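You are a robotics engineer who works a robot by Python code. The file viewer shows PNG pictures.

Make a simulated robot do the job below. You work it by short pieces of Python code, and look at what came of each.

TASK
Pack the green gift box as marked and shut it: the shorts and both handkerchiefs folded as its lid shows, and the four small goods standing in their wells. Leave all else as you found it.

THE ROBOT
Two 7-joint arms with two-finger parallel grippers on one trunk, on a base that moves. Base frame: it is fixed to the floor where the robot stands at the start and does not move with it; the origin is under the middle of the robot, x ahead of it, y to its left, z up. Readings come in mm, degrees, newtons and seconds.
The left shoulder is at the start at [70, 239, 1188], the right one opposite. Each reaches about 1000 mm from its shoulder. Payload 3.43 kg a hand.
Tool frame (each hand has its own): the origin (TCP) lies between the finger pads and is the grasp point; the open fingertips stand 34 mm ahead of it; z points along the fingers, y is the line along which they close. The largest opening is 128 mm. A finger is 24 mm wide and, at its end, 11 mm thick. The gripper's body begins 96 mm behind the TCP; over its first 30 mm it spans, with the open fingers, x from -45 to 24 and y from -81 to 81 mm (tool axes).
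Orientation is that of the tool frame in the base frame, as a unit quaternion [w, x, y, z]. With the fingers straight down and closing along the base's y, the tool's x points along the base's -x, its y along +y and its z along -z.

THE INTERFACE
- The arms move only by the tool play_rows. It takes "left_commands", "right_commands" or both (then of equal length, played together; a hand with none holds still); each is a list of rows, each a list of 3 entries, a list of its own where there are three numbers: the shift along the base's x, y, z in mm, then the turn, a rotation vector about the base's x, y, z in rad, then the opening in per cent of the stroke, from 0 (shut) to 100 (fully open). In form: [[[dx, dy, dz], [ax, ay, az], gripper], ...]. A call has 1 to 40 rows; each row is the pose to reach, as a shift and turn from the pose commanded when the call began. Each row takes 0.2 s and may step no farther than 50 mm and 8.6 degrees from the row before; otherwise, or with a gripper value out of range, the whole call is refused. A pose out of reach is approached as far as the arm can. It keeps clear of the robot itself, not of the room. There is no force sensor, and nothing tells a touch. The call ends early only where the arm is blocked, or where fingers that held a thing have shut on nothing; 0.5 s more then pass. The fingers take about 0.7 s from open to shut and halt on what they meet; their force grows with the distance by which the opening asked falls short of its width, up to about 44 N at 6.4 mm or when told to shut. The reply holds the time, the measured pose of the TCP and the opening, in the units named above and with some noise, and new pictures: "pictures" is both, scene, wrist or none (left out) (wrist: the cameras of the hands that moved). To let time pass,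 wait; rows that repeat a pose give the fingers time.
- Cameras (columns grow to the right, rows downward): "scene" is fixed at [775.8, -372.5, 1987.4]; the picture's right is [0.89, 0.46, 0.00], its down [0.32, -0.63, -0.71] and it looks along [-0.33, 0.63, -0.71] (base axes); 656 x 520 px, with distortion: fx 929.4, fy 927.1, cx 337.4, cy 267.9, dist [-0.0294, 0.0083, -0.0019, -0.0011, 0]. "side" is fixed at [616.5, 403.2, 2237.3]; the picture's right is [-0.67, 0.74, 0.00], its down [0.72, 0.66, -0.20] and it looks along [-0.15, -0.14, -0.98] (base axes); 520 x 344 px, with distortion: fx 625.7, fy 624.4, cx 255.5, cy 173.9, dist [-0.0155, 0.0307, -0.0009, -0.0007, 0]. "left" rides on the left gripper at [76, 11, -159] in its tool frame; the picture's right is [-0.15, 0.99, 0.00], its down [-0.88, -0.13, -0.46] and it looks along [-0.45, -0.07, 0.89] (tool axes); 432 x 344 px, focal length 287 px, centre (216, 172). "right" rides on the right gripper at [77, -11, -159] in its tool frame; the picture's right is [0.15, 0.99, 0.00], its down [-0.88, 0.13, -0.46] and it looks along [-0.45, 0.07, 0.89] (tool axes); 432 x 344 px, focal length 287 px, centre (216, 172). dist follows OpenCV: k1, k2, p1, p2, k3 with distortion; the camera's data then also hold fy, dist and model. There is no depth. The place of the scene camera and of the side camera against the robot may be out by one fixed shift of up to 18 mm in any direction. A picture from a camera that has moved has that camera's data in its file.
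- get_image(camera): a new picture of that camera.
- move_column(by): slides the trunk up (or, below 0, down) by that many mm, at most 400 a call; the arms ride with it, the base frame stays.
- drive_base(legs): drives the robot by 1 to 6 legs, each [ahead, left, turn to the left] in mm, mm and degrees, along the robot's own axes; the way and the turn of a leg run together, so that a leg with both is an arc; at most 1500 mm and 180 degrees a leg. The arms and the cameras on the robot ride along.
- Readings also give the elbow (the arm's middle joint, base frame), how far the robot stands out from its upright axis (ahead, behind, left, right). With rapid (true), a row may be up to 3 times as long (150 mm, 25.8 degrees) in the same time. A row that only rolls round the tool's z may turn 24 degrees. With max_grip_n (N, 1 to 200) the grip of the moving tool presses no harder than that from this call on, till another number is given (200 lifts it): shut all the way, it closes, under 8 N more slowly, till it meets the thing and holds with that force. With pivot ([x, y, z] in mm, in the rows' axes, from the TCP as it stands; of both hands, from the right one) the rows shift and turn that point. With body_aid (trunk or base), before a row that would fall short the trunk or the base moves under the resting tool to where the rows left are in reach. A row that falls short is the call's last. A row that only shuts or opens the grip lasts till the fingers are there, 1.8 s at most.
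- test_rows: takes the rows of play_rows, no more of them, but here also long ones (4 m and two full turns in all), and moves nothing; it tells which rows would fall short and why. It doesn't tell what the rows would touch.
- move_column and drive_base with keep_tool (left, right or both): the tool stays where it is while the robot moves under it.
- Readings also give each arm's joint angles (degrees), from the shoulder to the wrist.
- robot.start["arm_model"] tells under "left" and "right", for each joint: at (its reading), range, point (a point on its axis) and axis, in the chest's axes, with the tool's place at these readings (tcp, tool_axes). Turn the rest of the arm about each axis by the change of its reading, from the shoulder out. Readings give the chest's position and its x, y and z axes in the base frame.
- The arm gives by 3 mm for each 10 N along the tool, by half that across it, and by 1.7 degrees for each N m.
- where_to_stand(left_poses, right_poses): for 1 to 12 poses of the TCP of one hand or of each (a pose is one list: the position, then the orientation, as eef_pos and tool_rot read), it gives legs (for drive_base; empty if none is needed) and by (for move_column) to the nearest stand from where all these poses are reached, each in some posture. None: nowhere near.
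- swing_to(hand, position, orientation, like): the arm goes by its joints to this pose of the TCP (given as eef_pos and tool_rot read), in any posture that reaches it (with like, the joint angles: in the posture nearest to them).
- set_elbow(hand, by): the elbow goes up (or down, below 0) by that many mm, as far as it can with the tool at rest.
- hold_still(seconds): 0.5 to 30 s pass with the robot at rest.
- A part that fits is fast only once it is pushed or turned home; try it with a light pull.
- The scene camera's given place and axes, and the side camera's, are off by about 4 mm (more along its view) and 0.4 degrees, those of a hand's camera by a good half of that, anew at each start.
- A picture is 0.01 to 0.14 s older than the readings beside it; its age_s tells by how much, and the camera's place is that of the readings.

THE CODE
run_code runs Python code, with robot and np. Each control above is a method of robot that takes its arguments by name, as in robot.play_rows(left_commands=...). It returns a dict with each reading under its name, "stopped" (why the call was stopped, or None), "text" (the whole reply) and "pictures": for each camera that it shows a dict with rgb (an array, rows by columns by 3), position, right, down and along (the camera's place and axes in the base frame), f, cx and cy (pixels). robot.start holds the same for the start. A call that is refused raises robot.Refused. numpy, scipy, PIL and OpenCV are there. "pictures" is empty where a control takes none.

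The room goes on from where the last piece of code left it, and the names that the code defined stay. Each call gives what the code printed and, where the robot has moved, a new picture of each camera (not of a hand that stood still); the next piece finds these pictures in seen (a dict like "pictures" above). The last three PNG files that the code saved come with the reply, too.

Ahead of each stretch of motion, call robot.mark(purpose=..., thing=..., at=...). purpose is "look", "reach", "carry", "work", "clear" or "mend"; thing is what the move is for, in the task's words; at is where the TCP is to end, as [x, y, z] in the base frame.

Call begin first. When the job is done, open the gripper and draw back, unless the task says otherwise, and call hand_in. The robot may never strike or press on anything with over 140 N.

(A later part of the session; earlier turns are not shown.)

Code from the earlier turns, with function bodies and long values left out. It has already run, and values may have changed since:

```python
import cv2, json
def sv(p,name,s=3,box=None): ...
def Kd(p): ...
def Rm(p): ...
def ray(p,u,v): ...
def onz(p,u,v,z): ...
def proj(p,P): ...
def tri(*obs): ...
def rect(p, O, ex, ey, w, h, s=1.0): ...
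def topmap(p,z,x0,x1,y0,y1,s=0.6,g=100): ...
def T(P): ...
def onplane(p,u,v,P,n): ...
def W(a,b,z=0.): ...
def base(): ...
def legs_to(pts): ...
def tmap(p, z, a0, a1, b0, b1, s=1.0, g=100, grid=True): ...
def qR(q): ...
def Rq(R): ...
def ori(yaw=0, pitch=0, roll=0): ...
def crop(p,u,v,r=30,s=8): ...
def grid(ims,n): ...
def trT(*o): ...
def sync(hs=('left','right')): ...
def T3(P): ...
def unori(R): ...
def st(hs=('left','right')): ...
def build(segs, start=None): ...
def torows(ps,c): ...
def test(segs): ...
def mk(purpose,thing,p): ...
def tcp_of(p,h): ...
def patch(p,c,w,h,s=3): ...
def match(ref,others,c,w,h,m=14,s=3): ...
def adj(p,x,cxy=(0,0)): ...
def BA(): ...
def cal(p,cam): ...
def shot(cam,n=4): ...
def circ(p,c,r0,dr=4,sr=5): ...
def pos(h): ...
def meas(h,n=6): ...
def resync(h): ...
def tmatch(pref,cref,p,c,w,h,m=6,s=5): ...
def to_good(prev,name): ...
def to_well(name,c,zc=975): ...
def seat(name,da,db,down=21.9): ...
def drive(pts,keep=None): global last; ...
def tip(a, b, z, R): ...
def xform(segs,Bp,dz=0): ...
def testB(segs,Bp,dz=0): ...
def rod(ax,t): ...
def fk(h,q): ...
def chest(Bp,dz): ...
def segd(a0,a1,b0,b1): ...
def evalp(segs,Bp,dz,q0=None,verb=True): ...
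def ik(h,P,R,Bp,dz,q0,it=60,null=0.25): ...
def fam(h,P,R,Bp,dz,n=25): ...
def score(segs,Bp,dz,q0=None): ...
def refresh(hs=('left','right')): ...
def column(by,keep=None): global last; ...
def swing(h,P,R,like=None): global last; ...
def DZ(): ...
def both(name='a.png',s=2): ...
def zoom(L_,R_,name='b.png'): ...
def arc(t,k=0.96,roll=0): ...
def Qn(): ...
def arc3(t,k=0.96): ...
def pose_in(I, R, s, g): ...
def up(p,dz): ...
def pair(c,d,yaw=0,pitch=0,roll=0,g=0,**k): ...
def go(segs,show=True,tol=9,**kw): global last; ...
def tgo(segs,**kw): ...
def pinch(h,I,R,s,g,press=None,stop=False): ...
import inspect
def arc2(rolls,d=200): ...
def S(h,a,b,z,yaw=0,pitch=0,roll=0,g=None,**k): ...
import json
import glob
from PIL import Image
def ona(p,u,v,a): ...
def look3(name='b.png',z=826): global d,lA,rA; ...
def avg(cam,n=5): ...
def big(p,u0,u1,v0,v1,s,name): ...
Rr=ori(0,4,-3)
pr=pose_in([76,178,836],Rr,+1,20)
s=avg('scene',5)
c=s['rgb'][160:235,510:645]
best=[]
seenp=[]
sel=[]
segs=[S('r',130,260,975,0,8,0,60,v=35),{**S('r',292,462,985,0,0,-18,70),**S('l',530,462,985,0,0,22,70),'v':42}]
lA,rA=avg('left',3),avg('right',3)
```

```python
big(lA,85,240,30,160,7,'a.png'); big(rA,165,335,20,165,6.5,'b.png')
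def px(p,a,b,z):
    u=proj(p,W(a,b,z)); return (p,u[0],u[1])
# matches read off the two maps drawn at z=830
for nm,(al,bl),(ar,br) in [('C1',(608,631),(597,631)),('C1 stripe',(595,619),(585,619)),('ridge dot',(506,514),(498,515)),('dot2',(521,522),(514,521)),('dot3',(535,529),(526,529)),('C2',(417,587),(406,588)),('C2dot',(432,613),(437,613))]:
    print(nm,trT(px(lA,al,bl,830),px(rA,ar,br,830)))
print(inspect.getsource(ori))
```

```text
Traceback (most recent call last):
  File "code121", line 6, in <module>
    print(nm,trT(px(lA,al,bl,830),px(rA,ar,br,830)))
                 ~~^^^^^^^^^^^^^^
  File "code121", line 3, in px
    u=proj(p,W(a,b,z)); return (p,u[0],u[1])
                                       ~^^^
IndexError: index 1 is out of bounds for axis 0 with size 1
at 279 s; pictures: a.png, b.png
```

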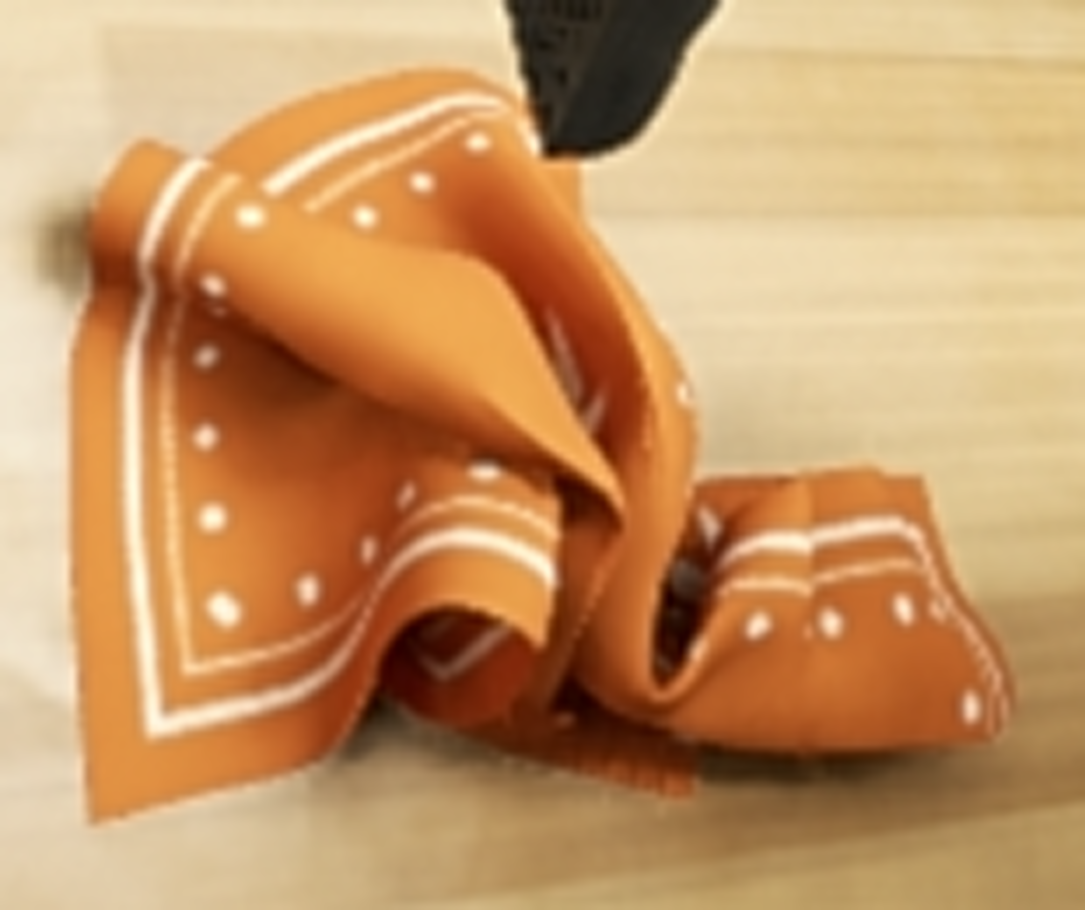

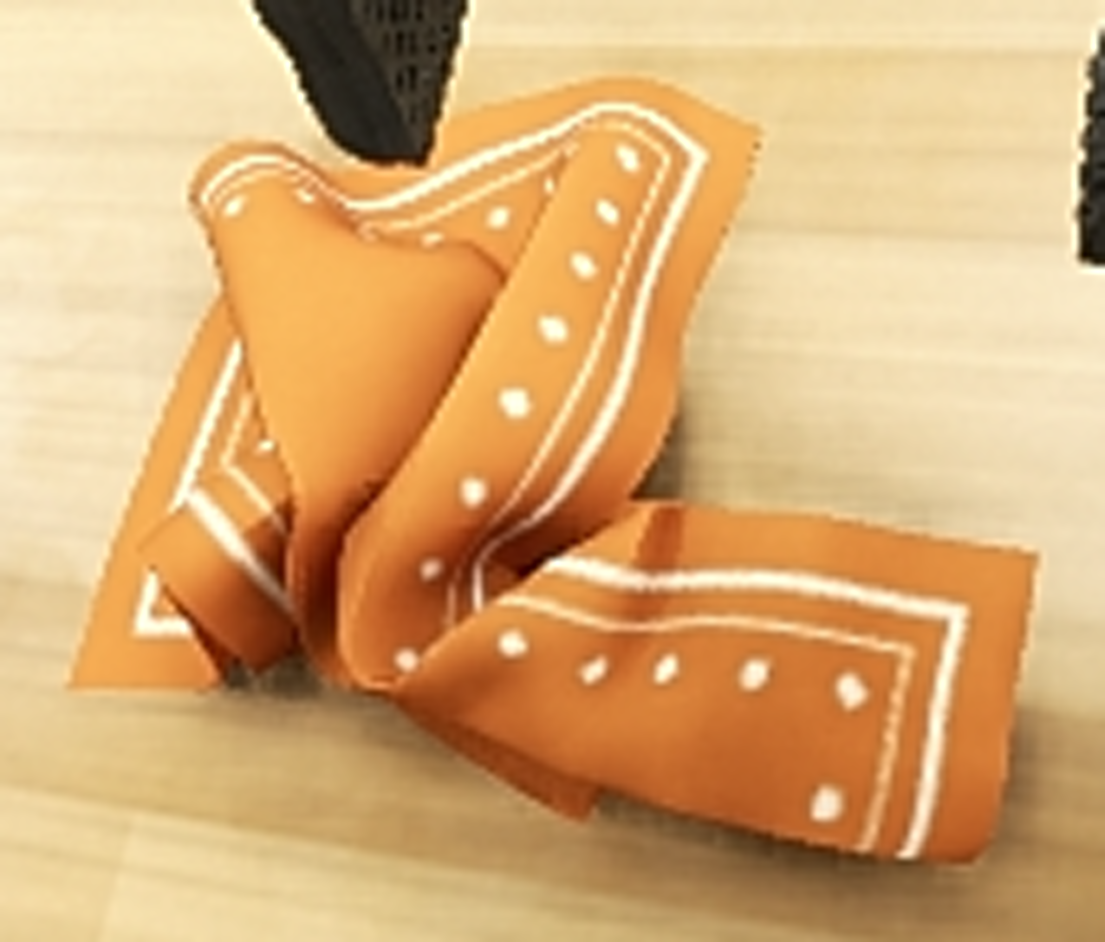

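```python
def px(p,a,b,z):
    u=np.ravel(proj(p,W(a,b,z))); return (p,u[0],u[1])
for nm,(al,bl),(ar,br) in [('C1',(608,631),(597,631)),('C1 stripe',(595,619),(585,619)),('ridge dot',(506,514),(514,521)),('dot2',(521,522),(526,529)),('dot3',(535,529),(540,535)),('C2',(417,587),(406,588)),('C2dot',(432,613),(437,613)),('C3 edge',(484,520),(472,520))]:
    print(nm,trT(px(lA,al,bl,830),px(rA,ar,br,830)))
print('C3 on table',T3(onz(rA,*px(rA,470,508,830)[1:],822)).round(1))
for uv in [(608,631),(601,600),(590,628),(580,627)]: print(T3(onz(lA,*px(lA,*uv,830)[1:],822)).round(1))
Ra=ori(85,0,0)
pc=pose_in([589,600,820],Ra,-1,40)
sg=[dict(l=up(pc,120)),dict(l=pc),{**S('l',660,615,850,0,0,25)},{**S('l',660,615,850,0,0,25),**S('r',480,520,821,-15,0,0)}]
evalp(sg,base(),DZ(),Qn()); test(sg)
```

```text
C1 ([604.5, 630.4, 820.4], [0.0, 0.0])
C1 stripe ([591.5, 618.2, 821.3], [0.0, 0.0])
ridge dot ([511.2, 520.1, 836.6], [3.2, 3.2])
dot2 ([524.3, 527.1, 834.2], [3.2, 3.2])
dot3 ([538.0, 533.5, 834.2], [2.8, 2.8])
C2 ([407.9, 585.7, 820.4], [0.5, 0.5])
C2dot ([435.7, 613.5, 834.2], [0.0, 0.0])
C3 edge ([476.2, 515.9, 819.6], [0.0, 0.0])
C3 on table [473.2 504.6 822. ]
[605.  630.6 822. ]
[597.9 598.8 822. ]
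[586.6 627.5 822. ]
[576.4 626.5 822. ]
    l e0 m15(j4) elb[919, 558, 1261]
    l e0 m21(j4) elb[918, 570, 1161]
    l e0 m13(j4) elb[1097, 694, 1156]
    l e0 m13(j4) elb[1098, 708, 1127] r e0 m36(j4) elb[155, 570, 1170] d216
30 rows: every row is in reach
at 279 s; pictures: scene, side
```

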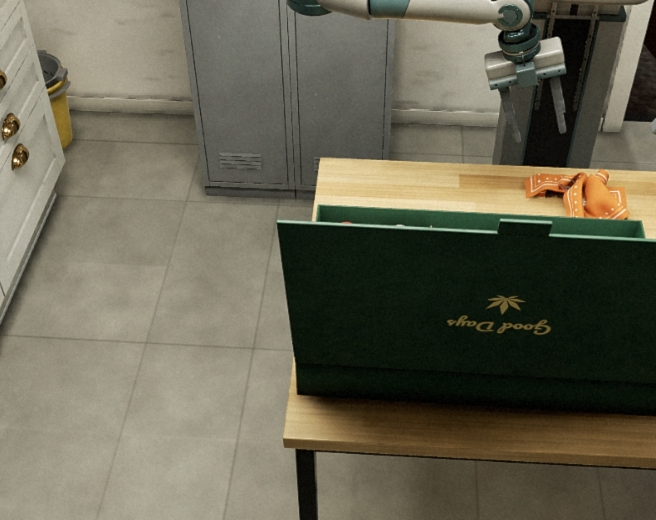

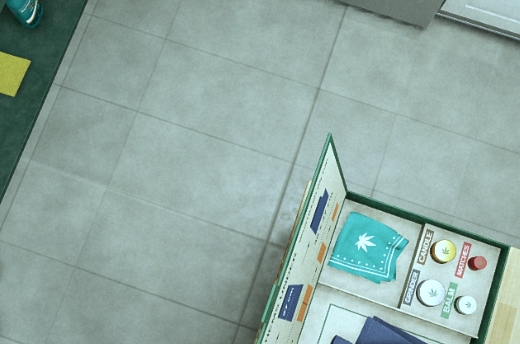

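```python
Ra=ori(80,0,0); I1=np.array([586.5,603,820.0])
pc=pose_in(I1,Ra,-1,40)
mk('reach','orange handkerchief',pc[0])
segs=[{'l':up(pc,75),**S('r',385,535,940,-10,0,-18,44),'v':30},{'l':up(pc,22),'v':24}]
tgo(segs)
lA,rA=avg('left',3),avg('right',3)
sv(np.hstack([p['rgb'][::-1,::-1] for p in (lA,rA)]),'a.png',2)
im=tmap(lA,822,540,650,560,670,7,10)
sv(im,'b.png',1)
```

```text
14 rows: every row is in reach
left pos [591.1 623.3 875.6] ori [80.   0.2  0.3] gap 39.8 err [ 1.1  0.6 -0.4] 0.3 q [65.1, 24.5, -88.0, 126.2, -113.8, 96.6, -0.1] elb [ 927.  600. 1089.]
right pos [375.2 537.6 973.2] ori [ -9.9   0.2 -18.2] gap 44.4 err [0.6 0.8 0.9] 0.3 q [79.6, 51.0, -86.9, 125.8, -96.9, 71.6, -95.9] elb [ -12.  676. 1206.]
t 283.3 stopped None chest z 1257.4
at 283 s; pictures: scene, right, left, side, a.png, b.png
```

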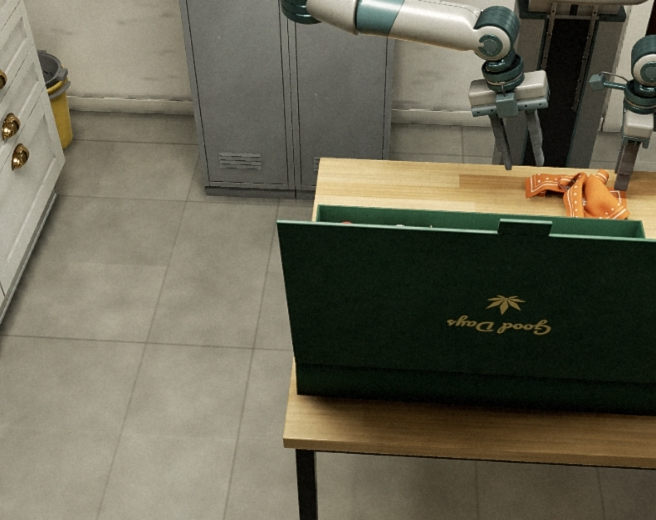

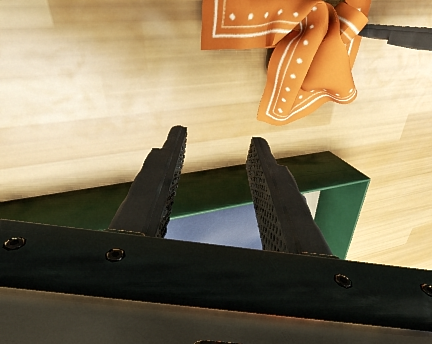

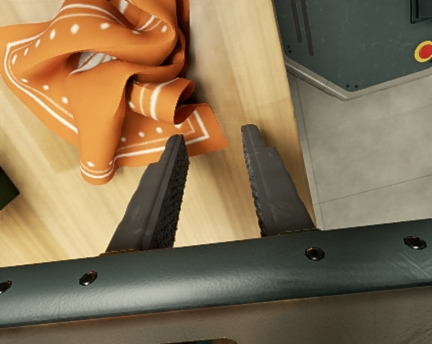

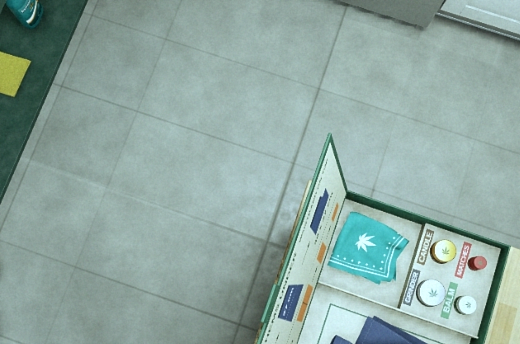

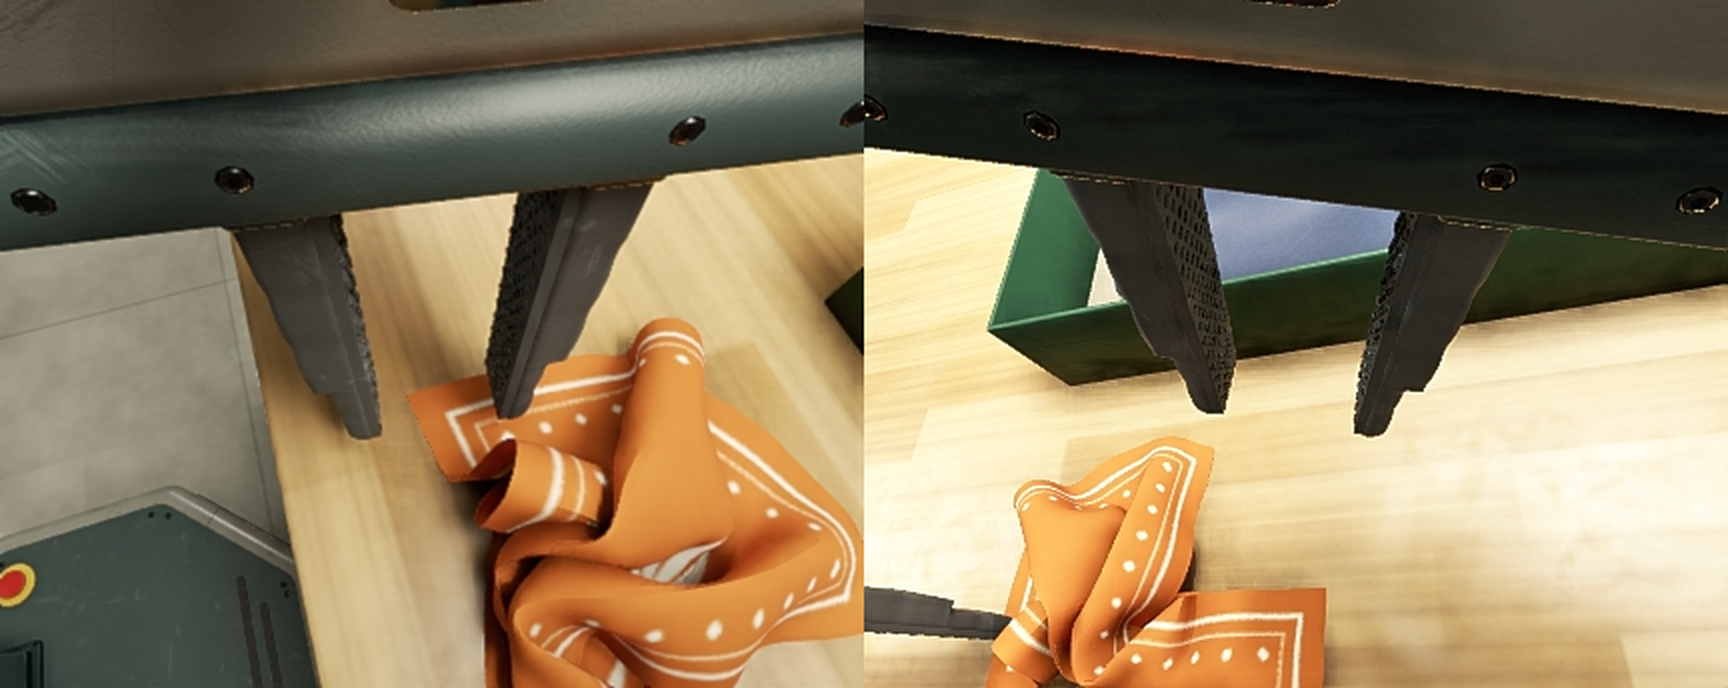

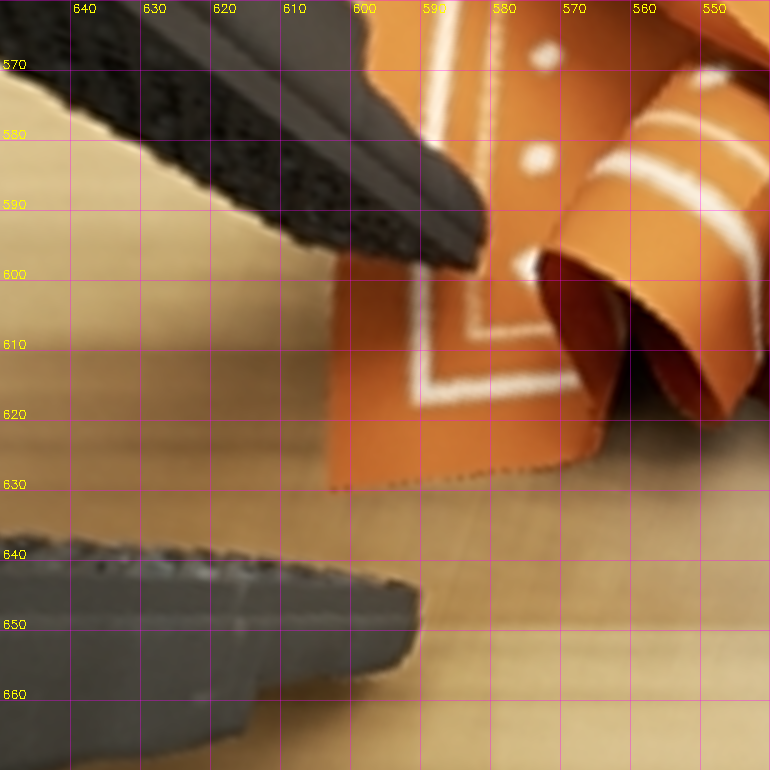

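```python
Ra=ori(87,0,0); I1=np.array([590,598.5,820.0])
pa,pb=pinch('left',I1,Ra,-1,39)
sv(np.hstack([p['rgb'][60:220,130:300][::-1,::-1] for p in (pa,pb)]),'b.png',4)
mk('work','orange handkerchief',[615,600,880])
go([S('l',606,600,845,75,0,0,0,v=12)])
lA,rA=both()
```

```text
left pos [592.  618.4 855.2] ori [87.   0.3  0.1] gap 39.8 err [1.  0.4 1.2] 0.3 q [62.8, 24.8, -88.1, 124.0, -116.2, 95.9, 4.5] elb [ 929.  608. 1075.]
t 284.3 stopped None chest z 1257.5
left pos [591.3 600.4 855.2] ori [86.9  0.3  0.1] gap 1.8 err [1.2 0.4 1.2] 0.4 q [63.5, 24.8, -87.6, 121.2, -115.5, 95.0, 1.8] elb [ 929.  606. 1079.]
t 285.8 stopped None chest z 1257.4
left pos [607.6 600.1 878.9] ori [75.1  0.3  0.1] gap 1.8 err [ 1.6  0.1 -0.1] 0.4 q [66.7, 27.1, -87.7, 124.1, -112.3, 94.8, -9.2] elb [ 945.  602. 1102.]
t 286.9 stopped None chest z 1257.4
at 287 s; pictures: scene, left, side, b.png, a.png
```

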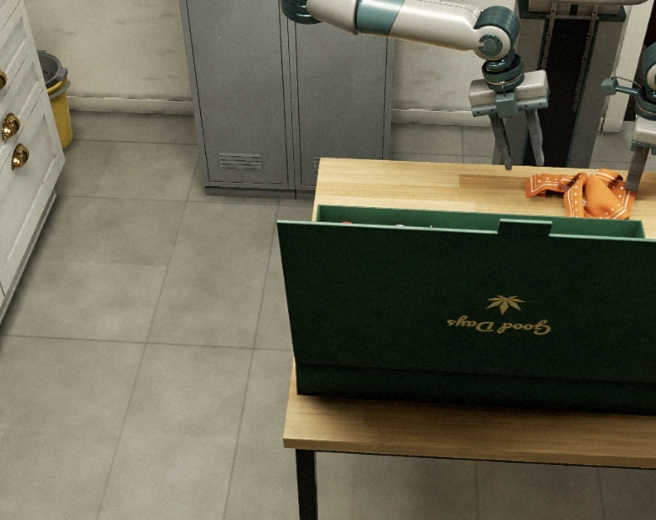

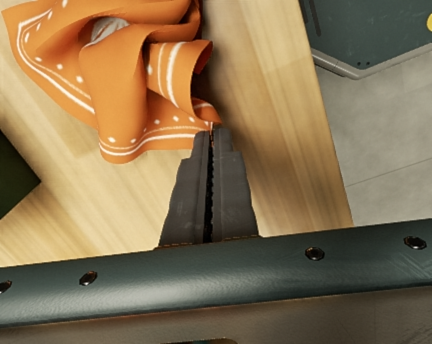

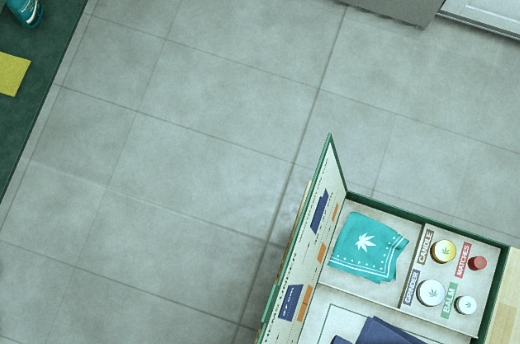

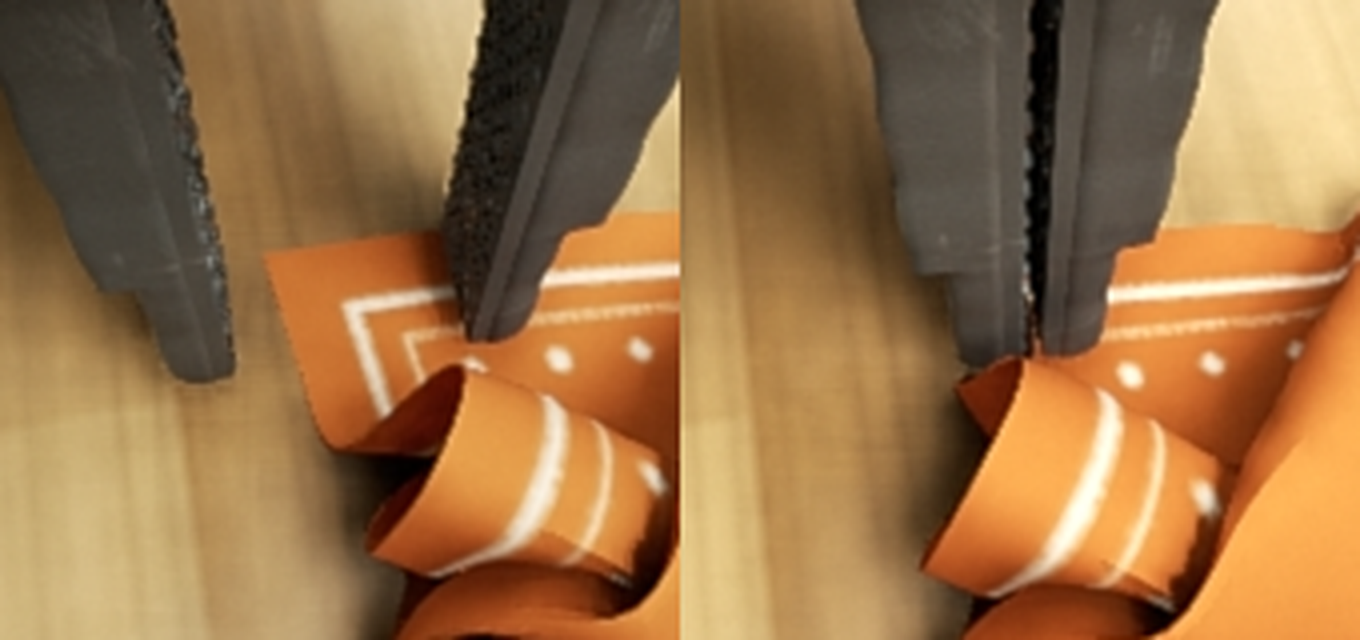

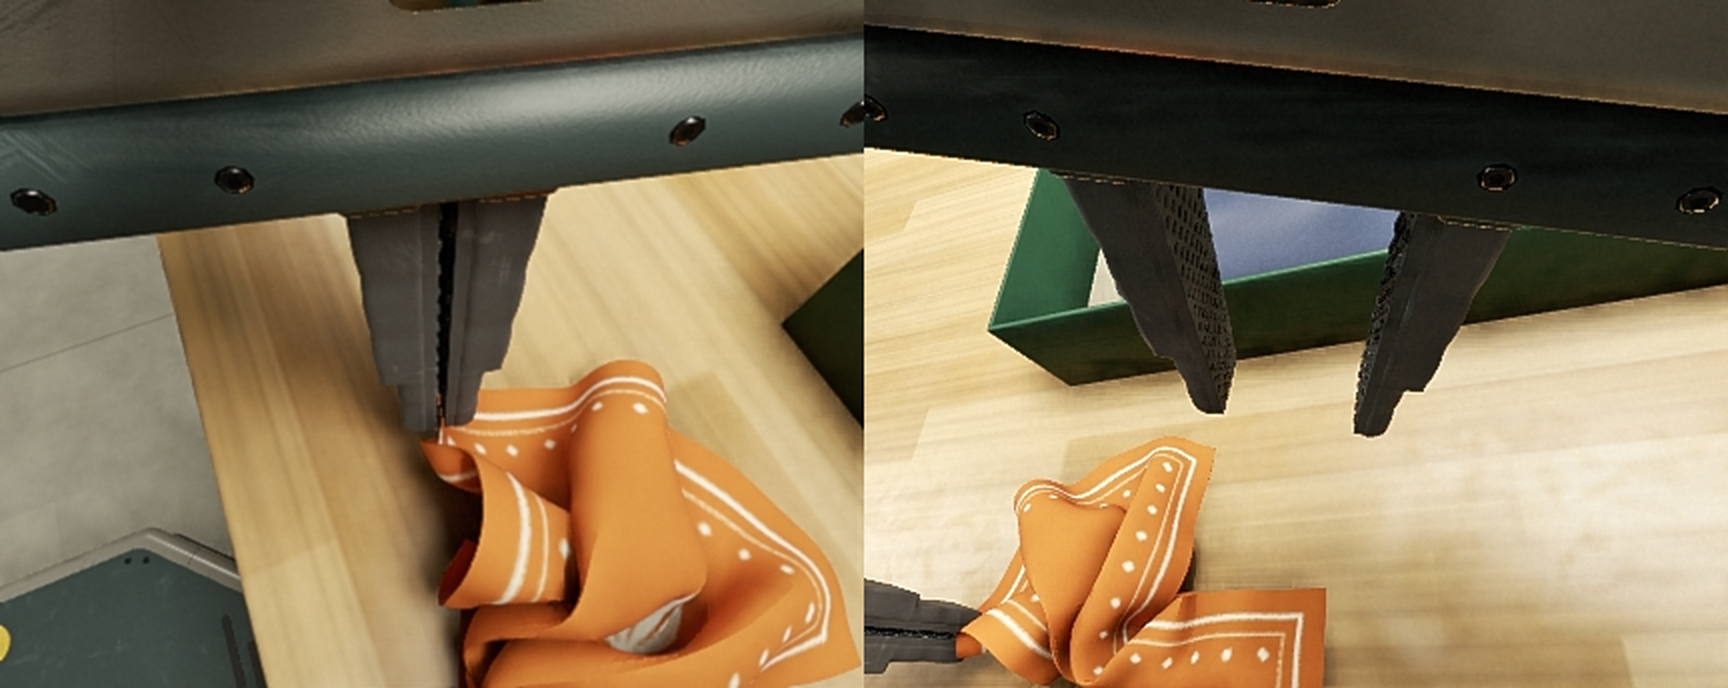

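```python
mk('reach','orange handkerchief',[478,520,910])
Rb=ori(0,0,0); pr=pose_in([502,520,820],Rb,+1,42)
segs=[{**S('l',645,592,852,45,0,12,0),**S('r',425,528,915,-5,0,-10,42),'v':16},{**S('l',672,580,852,18,0,25,0),'r':up(pr,62),'v':16}]
tgo(segs)
lA,rA=avg('left',3),avg('right',3)
sv(np.hstack([p['rgb'][::-1,::-1] for p in (lA,rA)]),'a.png',2)
sv(np.hstack([tmap(p,822,440,560,470,590,7,10) for p in (lA,rA)]),'b.png',1)
```

```text
9 rows: every row is in reach
left pos [687.3 585.2 882.5] ori [18.1  0.3 25. ] gap 1.8 err [ 1.6  0.8 -0.3] 0.3 q [67.6, 53.6, -93.2, 132.0, -118.8, 58.6, -80.2] elb [1105.  708. 1150.]
right pos [481.8 520.4 917.4] ori [-0.   0.2  0. ] gap 41.4 err [0.8 0.4 1.4] 0.2 q [81.4, 25.0, -95.8, 112.1, -101.2, 84.3, -92.0] elb [ 148.  569. 1195.]
t 289.9 stopped None chest z 1258.2
at 290 s; pictures: scene, right, left, side, a.png, b.png
```

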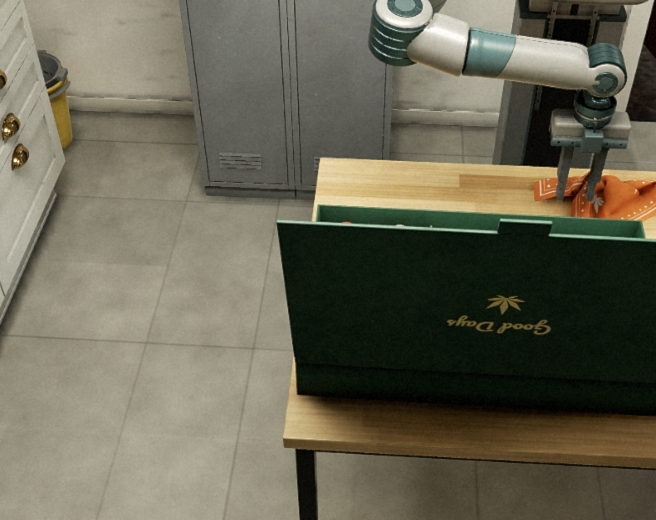

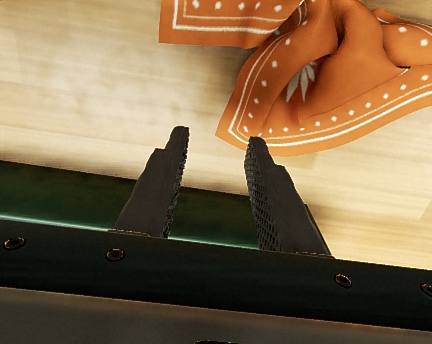

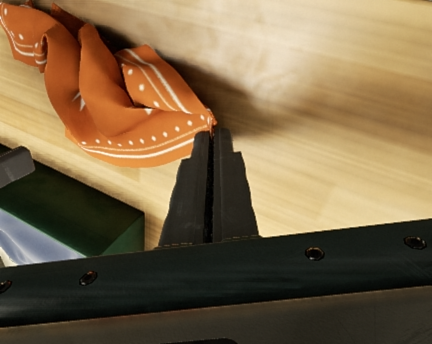

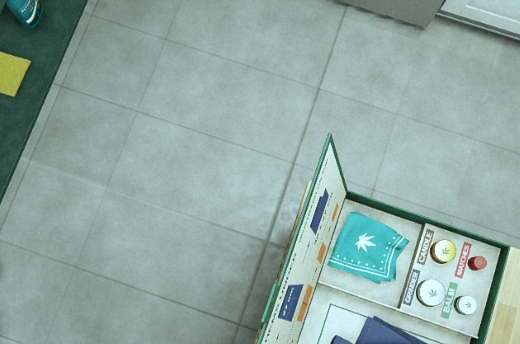

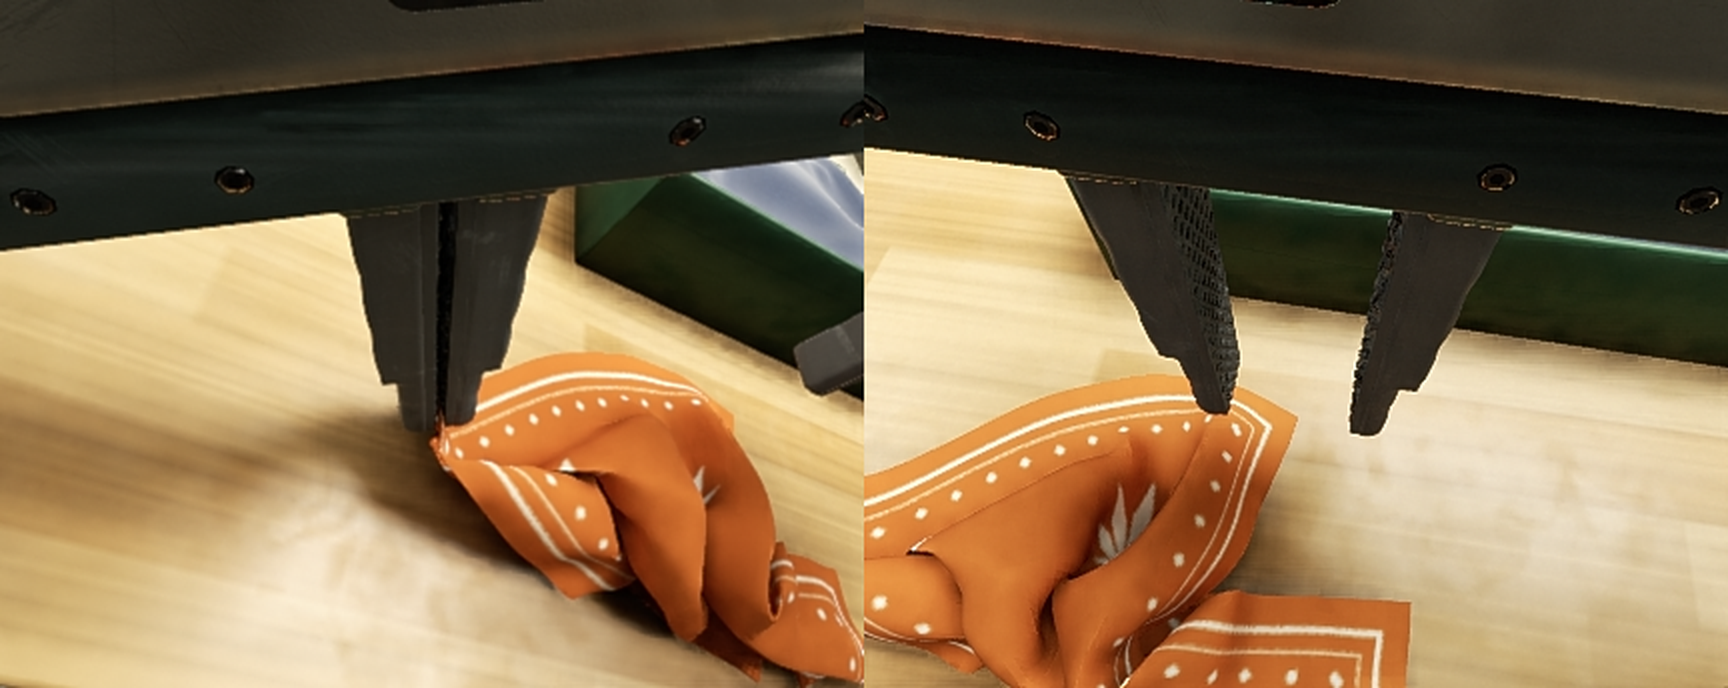

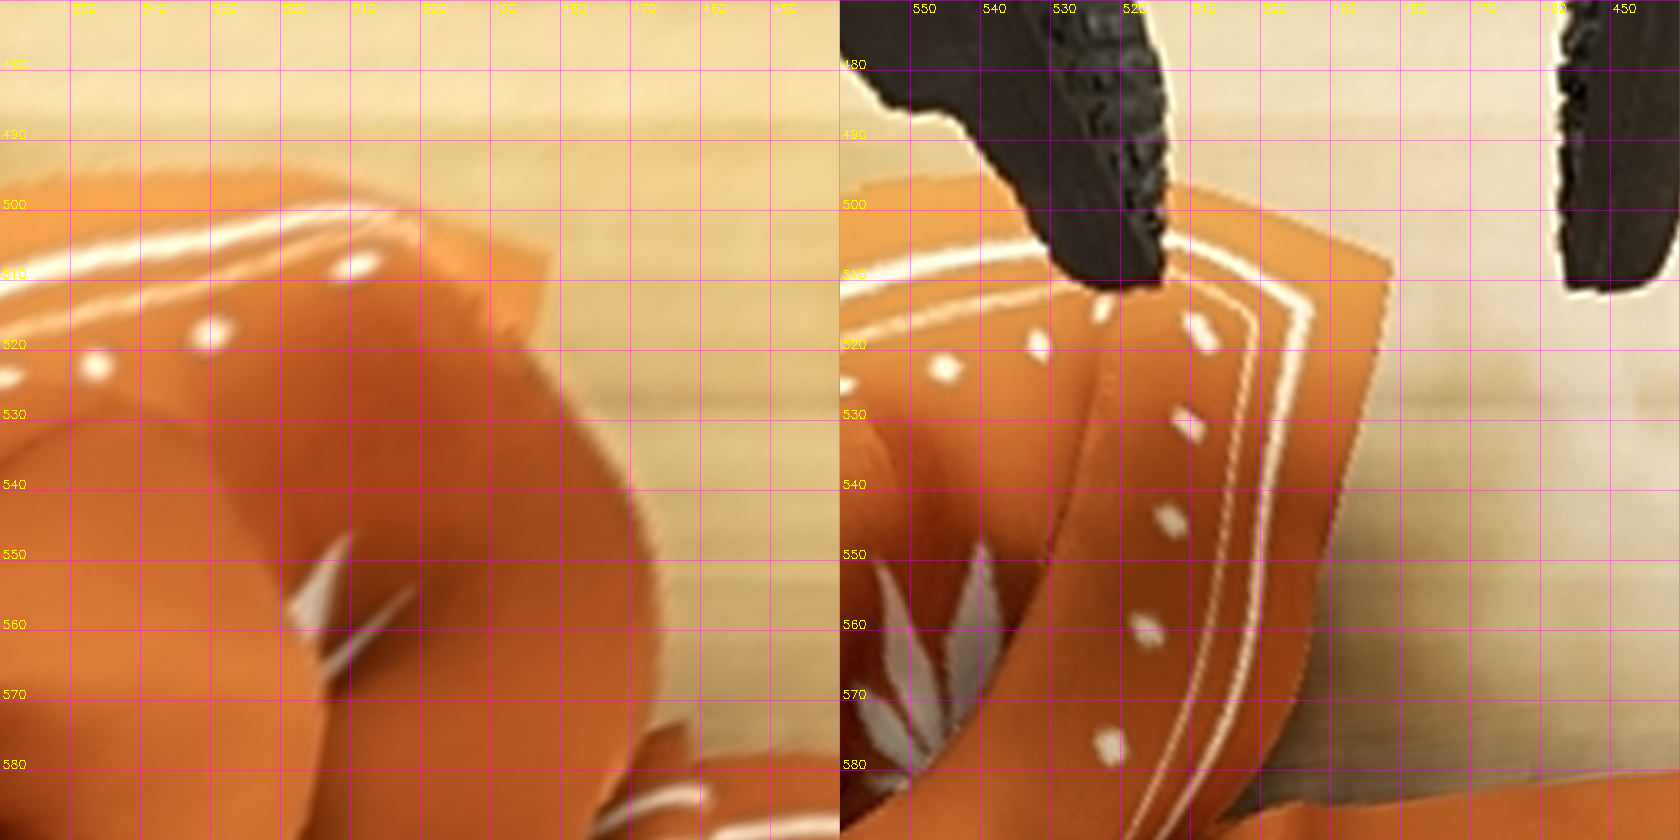

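```python
Rb=ori(-12,0,0); I2=np.array([510.5,513,820.0])
p0=pose_in(I2,Rb,+1,42)
mk('reach','orange handkerchief',p0[0])
go([dict(r=up(p0,24),v=20)],show=False)
pa,pb=pinch('right',I2,Rb,+1,42)
sv(np.hstack([p['rgb'][60:220,130:300][::-1,::-1] for p in (pa,pb)]),'b.png',4)
mk('work','orange handkerchief',[500,520,885])
go([S('r',502,520,850,-6,0,-5,0,v=12)])
lA,rA=both()
```

```text
right pos [491.1 517.8 855.4] ori [-11.7  -0.    0.2] gap 41.4 err [1.2 0.4 1.4] 0.4 q [75.6, 23.0, -97.8, 107.3, -107.0, 81.6, -81.8] elb [ 162.  573. 1153.]
t 291.8 stopped None chest z 1258.3
right pos [510.1 513.5 855.5] ori [-11.7  -0.1   0.2] gap 1.8 err [1.1 0.2 1.5] 0.4 q [75.6, 20.4, -97.5, 104.9, -106.5, 81.9, -81.7] elb [ 182.  568. 1152.]
t 293.2 stopped None chest z 1258.3
right pos [499.9 521.  884.9] ori [-5.8  0.2 -5. ] gap 1.8 err [0.8 0.7 1. ] 0.3 q [76.9, 25.3, -95.4, 111.1, -105.7, 79.1, -87.0] elb [ 146.  577. 1165.]
t 294.2 stopped None chest z 1258.2
at 294 s; pictures: scene, right, side, b.png, a.png
```

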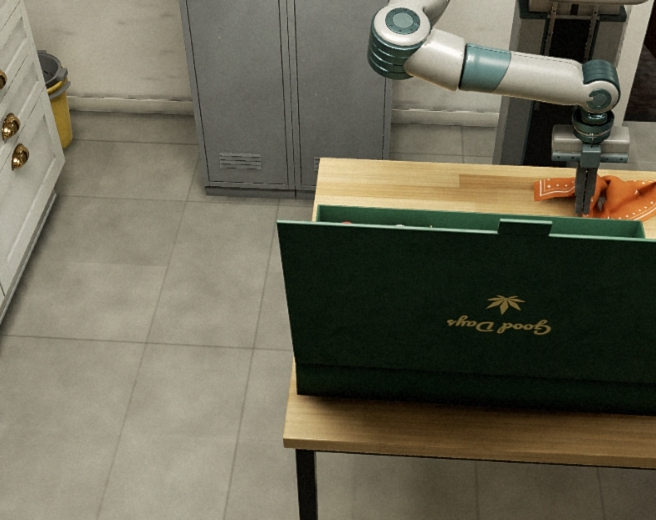

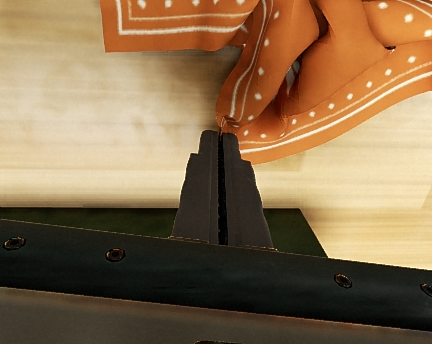

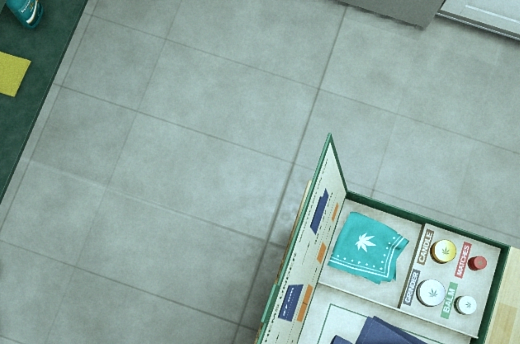

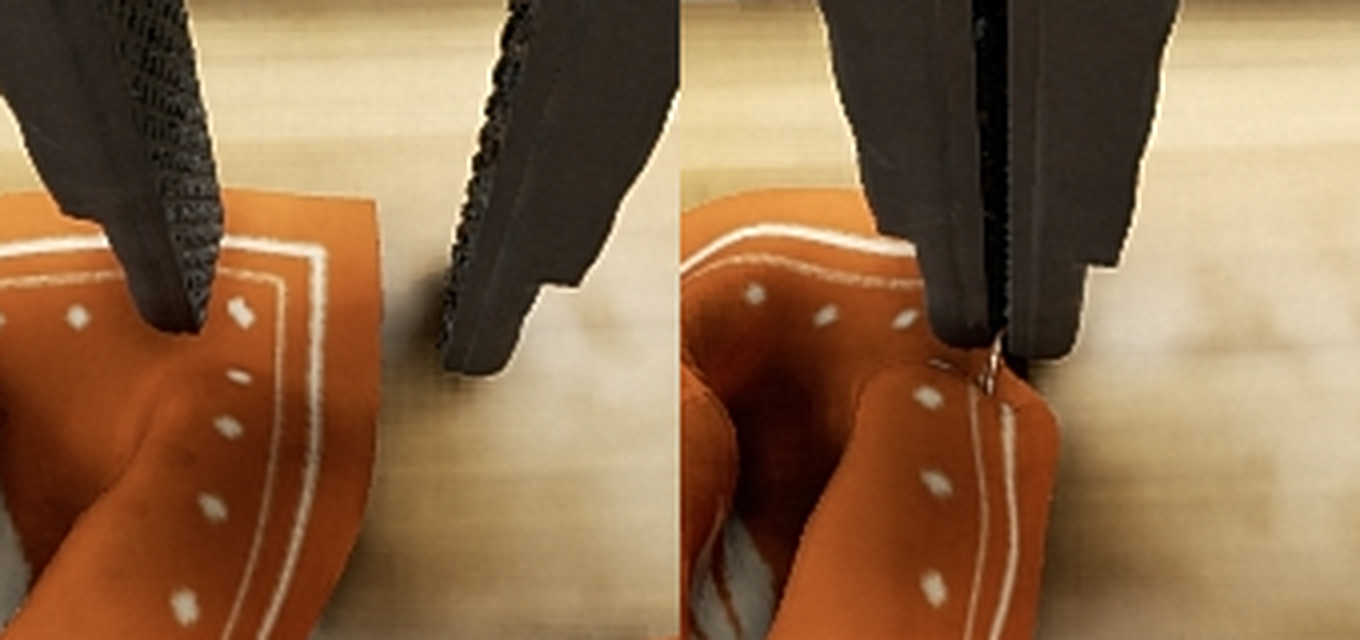

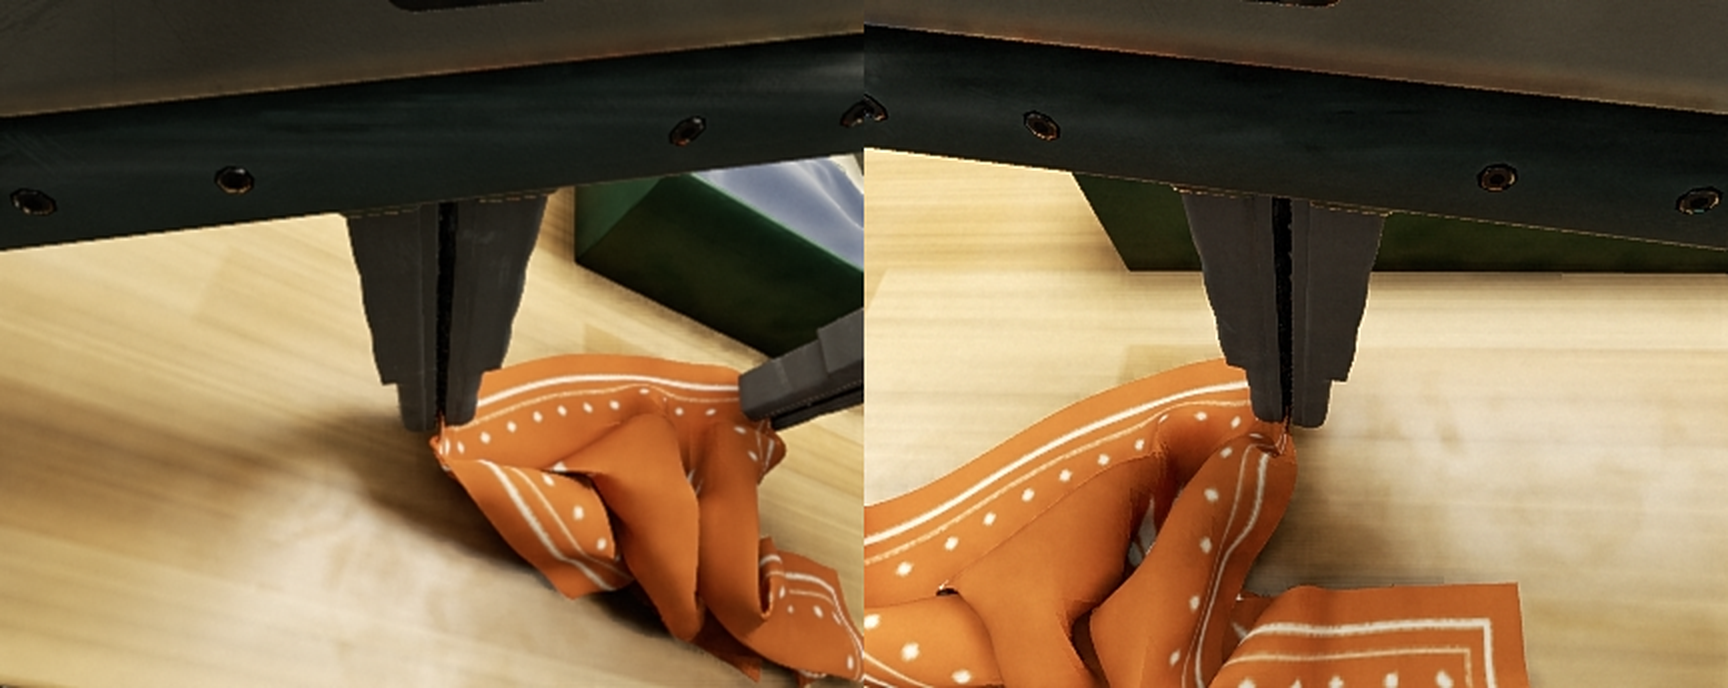

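```python
mk('work','orange handkerchief',[610,545,1150])
segs=[pair([590,552,930],188,12,0,20,v=26),pair([600,548,1030],192,4,0,22,v=30),pair([610,540,1115],195,0,0,22,v=30)]
tgo(segs)
lA,rA=both()
s=avg('scene',3); c=s['rgb'][0:240,480:656]; Image.fromarray(cv2.resize(c,None,fx=4,fy=4,interpolation=cv2.INTER_CUBIC)).save('b.png')
def drape(ac): return [pair([ac,250,1100],205,0,0,22),pair([ac,330,1010],205,0,15,25),pair([ac,600,935],205,0,25,25),pair([ac,500,920],205,0,15,22),pair([ac,400,830],210,0,0,15)]
for ac,Bp in [(770,base()),(790,(790,1035,-90)),(790,(720,1030,-90))]:
    print(ac,Bp,score(drape(ac),Bp,DZ(),Qn())); testB(drape(ac),Bp,0)
```

```text
11 rows: every row is in reach
left pos [ 721.5  540.8 1146.4] ori [-0.1 -0.2 22. ] gap 1.8 err [ 1.3  0.8 -0.1] 0.2 q [96.6, 53.9, -79.5, 121.9, -70.5, 80.5, -110.5] elb [1107.  690. 1295.]
right pos [ 500.7  540.  1147.7] ori [  0.4  -0.  -21.8] gap 1.8 err [ 0.9 -0.   1.2] 0.4 q [94.8, 34.2, -77.2, 119.2, -77.6, 79.6, -93.8] elb [  86.  597. 1296.]
t 296.9 stopped None chest z 1256.9
770 (np.float64(537.9), np.float64(1036.4), np.float64(-90.0)) ((-10, 'r4'), 228)
(np.float64(537.9), np.float64(1036.4), np.float64(-90.0)) 0 25 rows: every row is in reach
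790 (790, 1035, -90) ((-27, 'l4'), 228)
(790, 1035, -90) 0 24 rows: left hand would fall short: row 17 (row 17: joint 4 at its end (1 is at the shoulder); short by 34.0 mm and 1.0 degrees; another posture of the arm reaches the last pose; with body_aid the robot looks for a place from which the rows are in reach)
right hand would fall short: row 17 (row 17: joint 4 at its end (1 is at the shoulder); short by 35.0 mm and 1.0 degrees; another posture of the arm reaches the last pose; with body_aid the robot looks for a place from which the rows are in reach)
790 (720, 1030, -90) ((-28, 'l4'), 228)
(720, 1030, -90) 0 24 rows: left hand would fall short: row 17 (row 17: joint 4 at its end (1 is at the shoulder); short by 37.0 mm and 1.0 degrees; another posture of the arm reaches the last pose; with body_aid the robot looks for a place from which the rows are in reach)
right hand would fall short: row 17 (row 17: joint 4 at its end (1 is at the shoulder); short by 26.0 mm and 1.0 degrees; another posture of the arm reaches the last pose; with body_aid the robot looks for a place from which the rows are in reach)
at 299 s; pictures: scene, right, left, side, a.png, b.png
```

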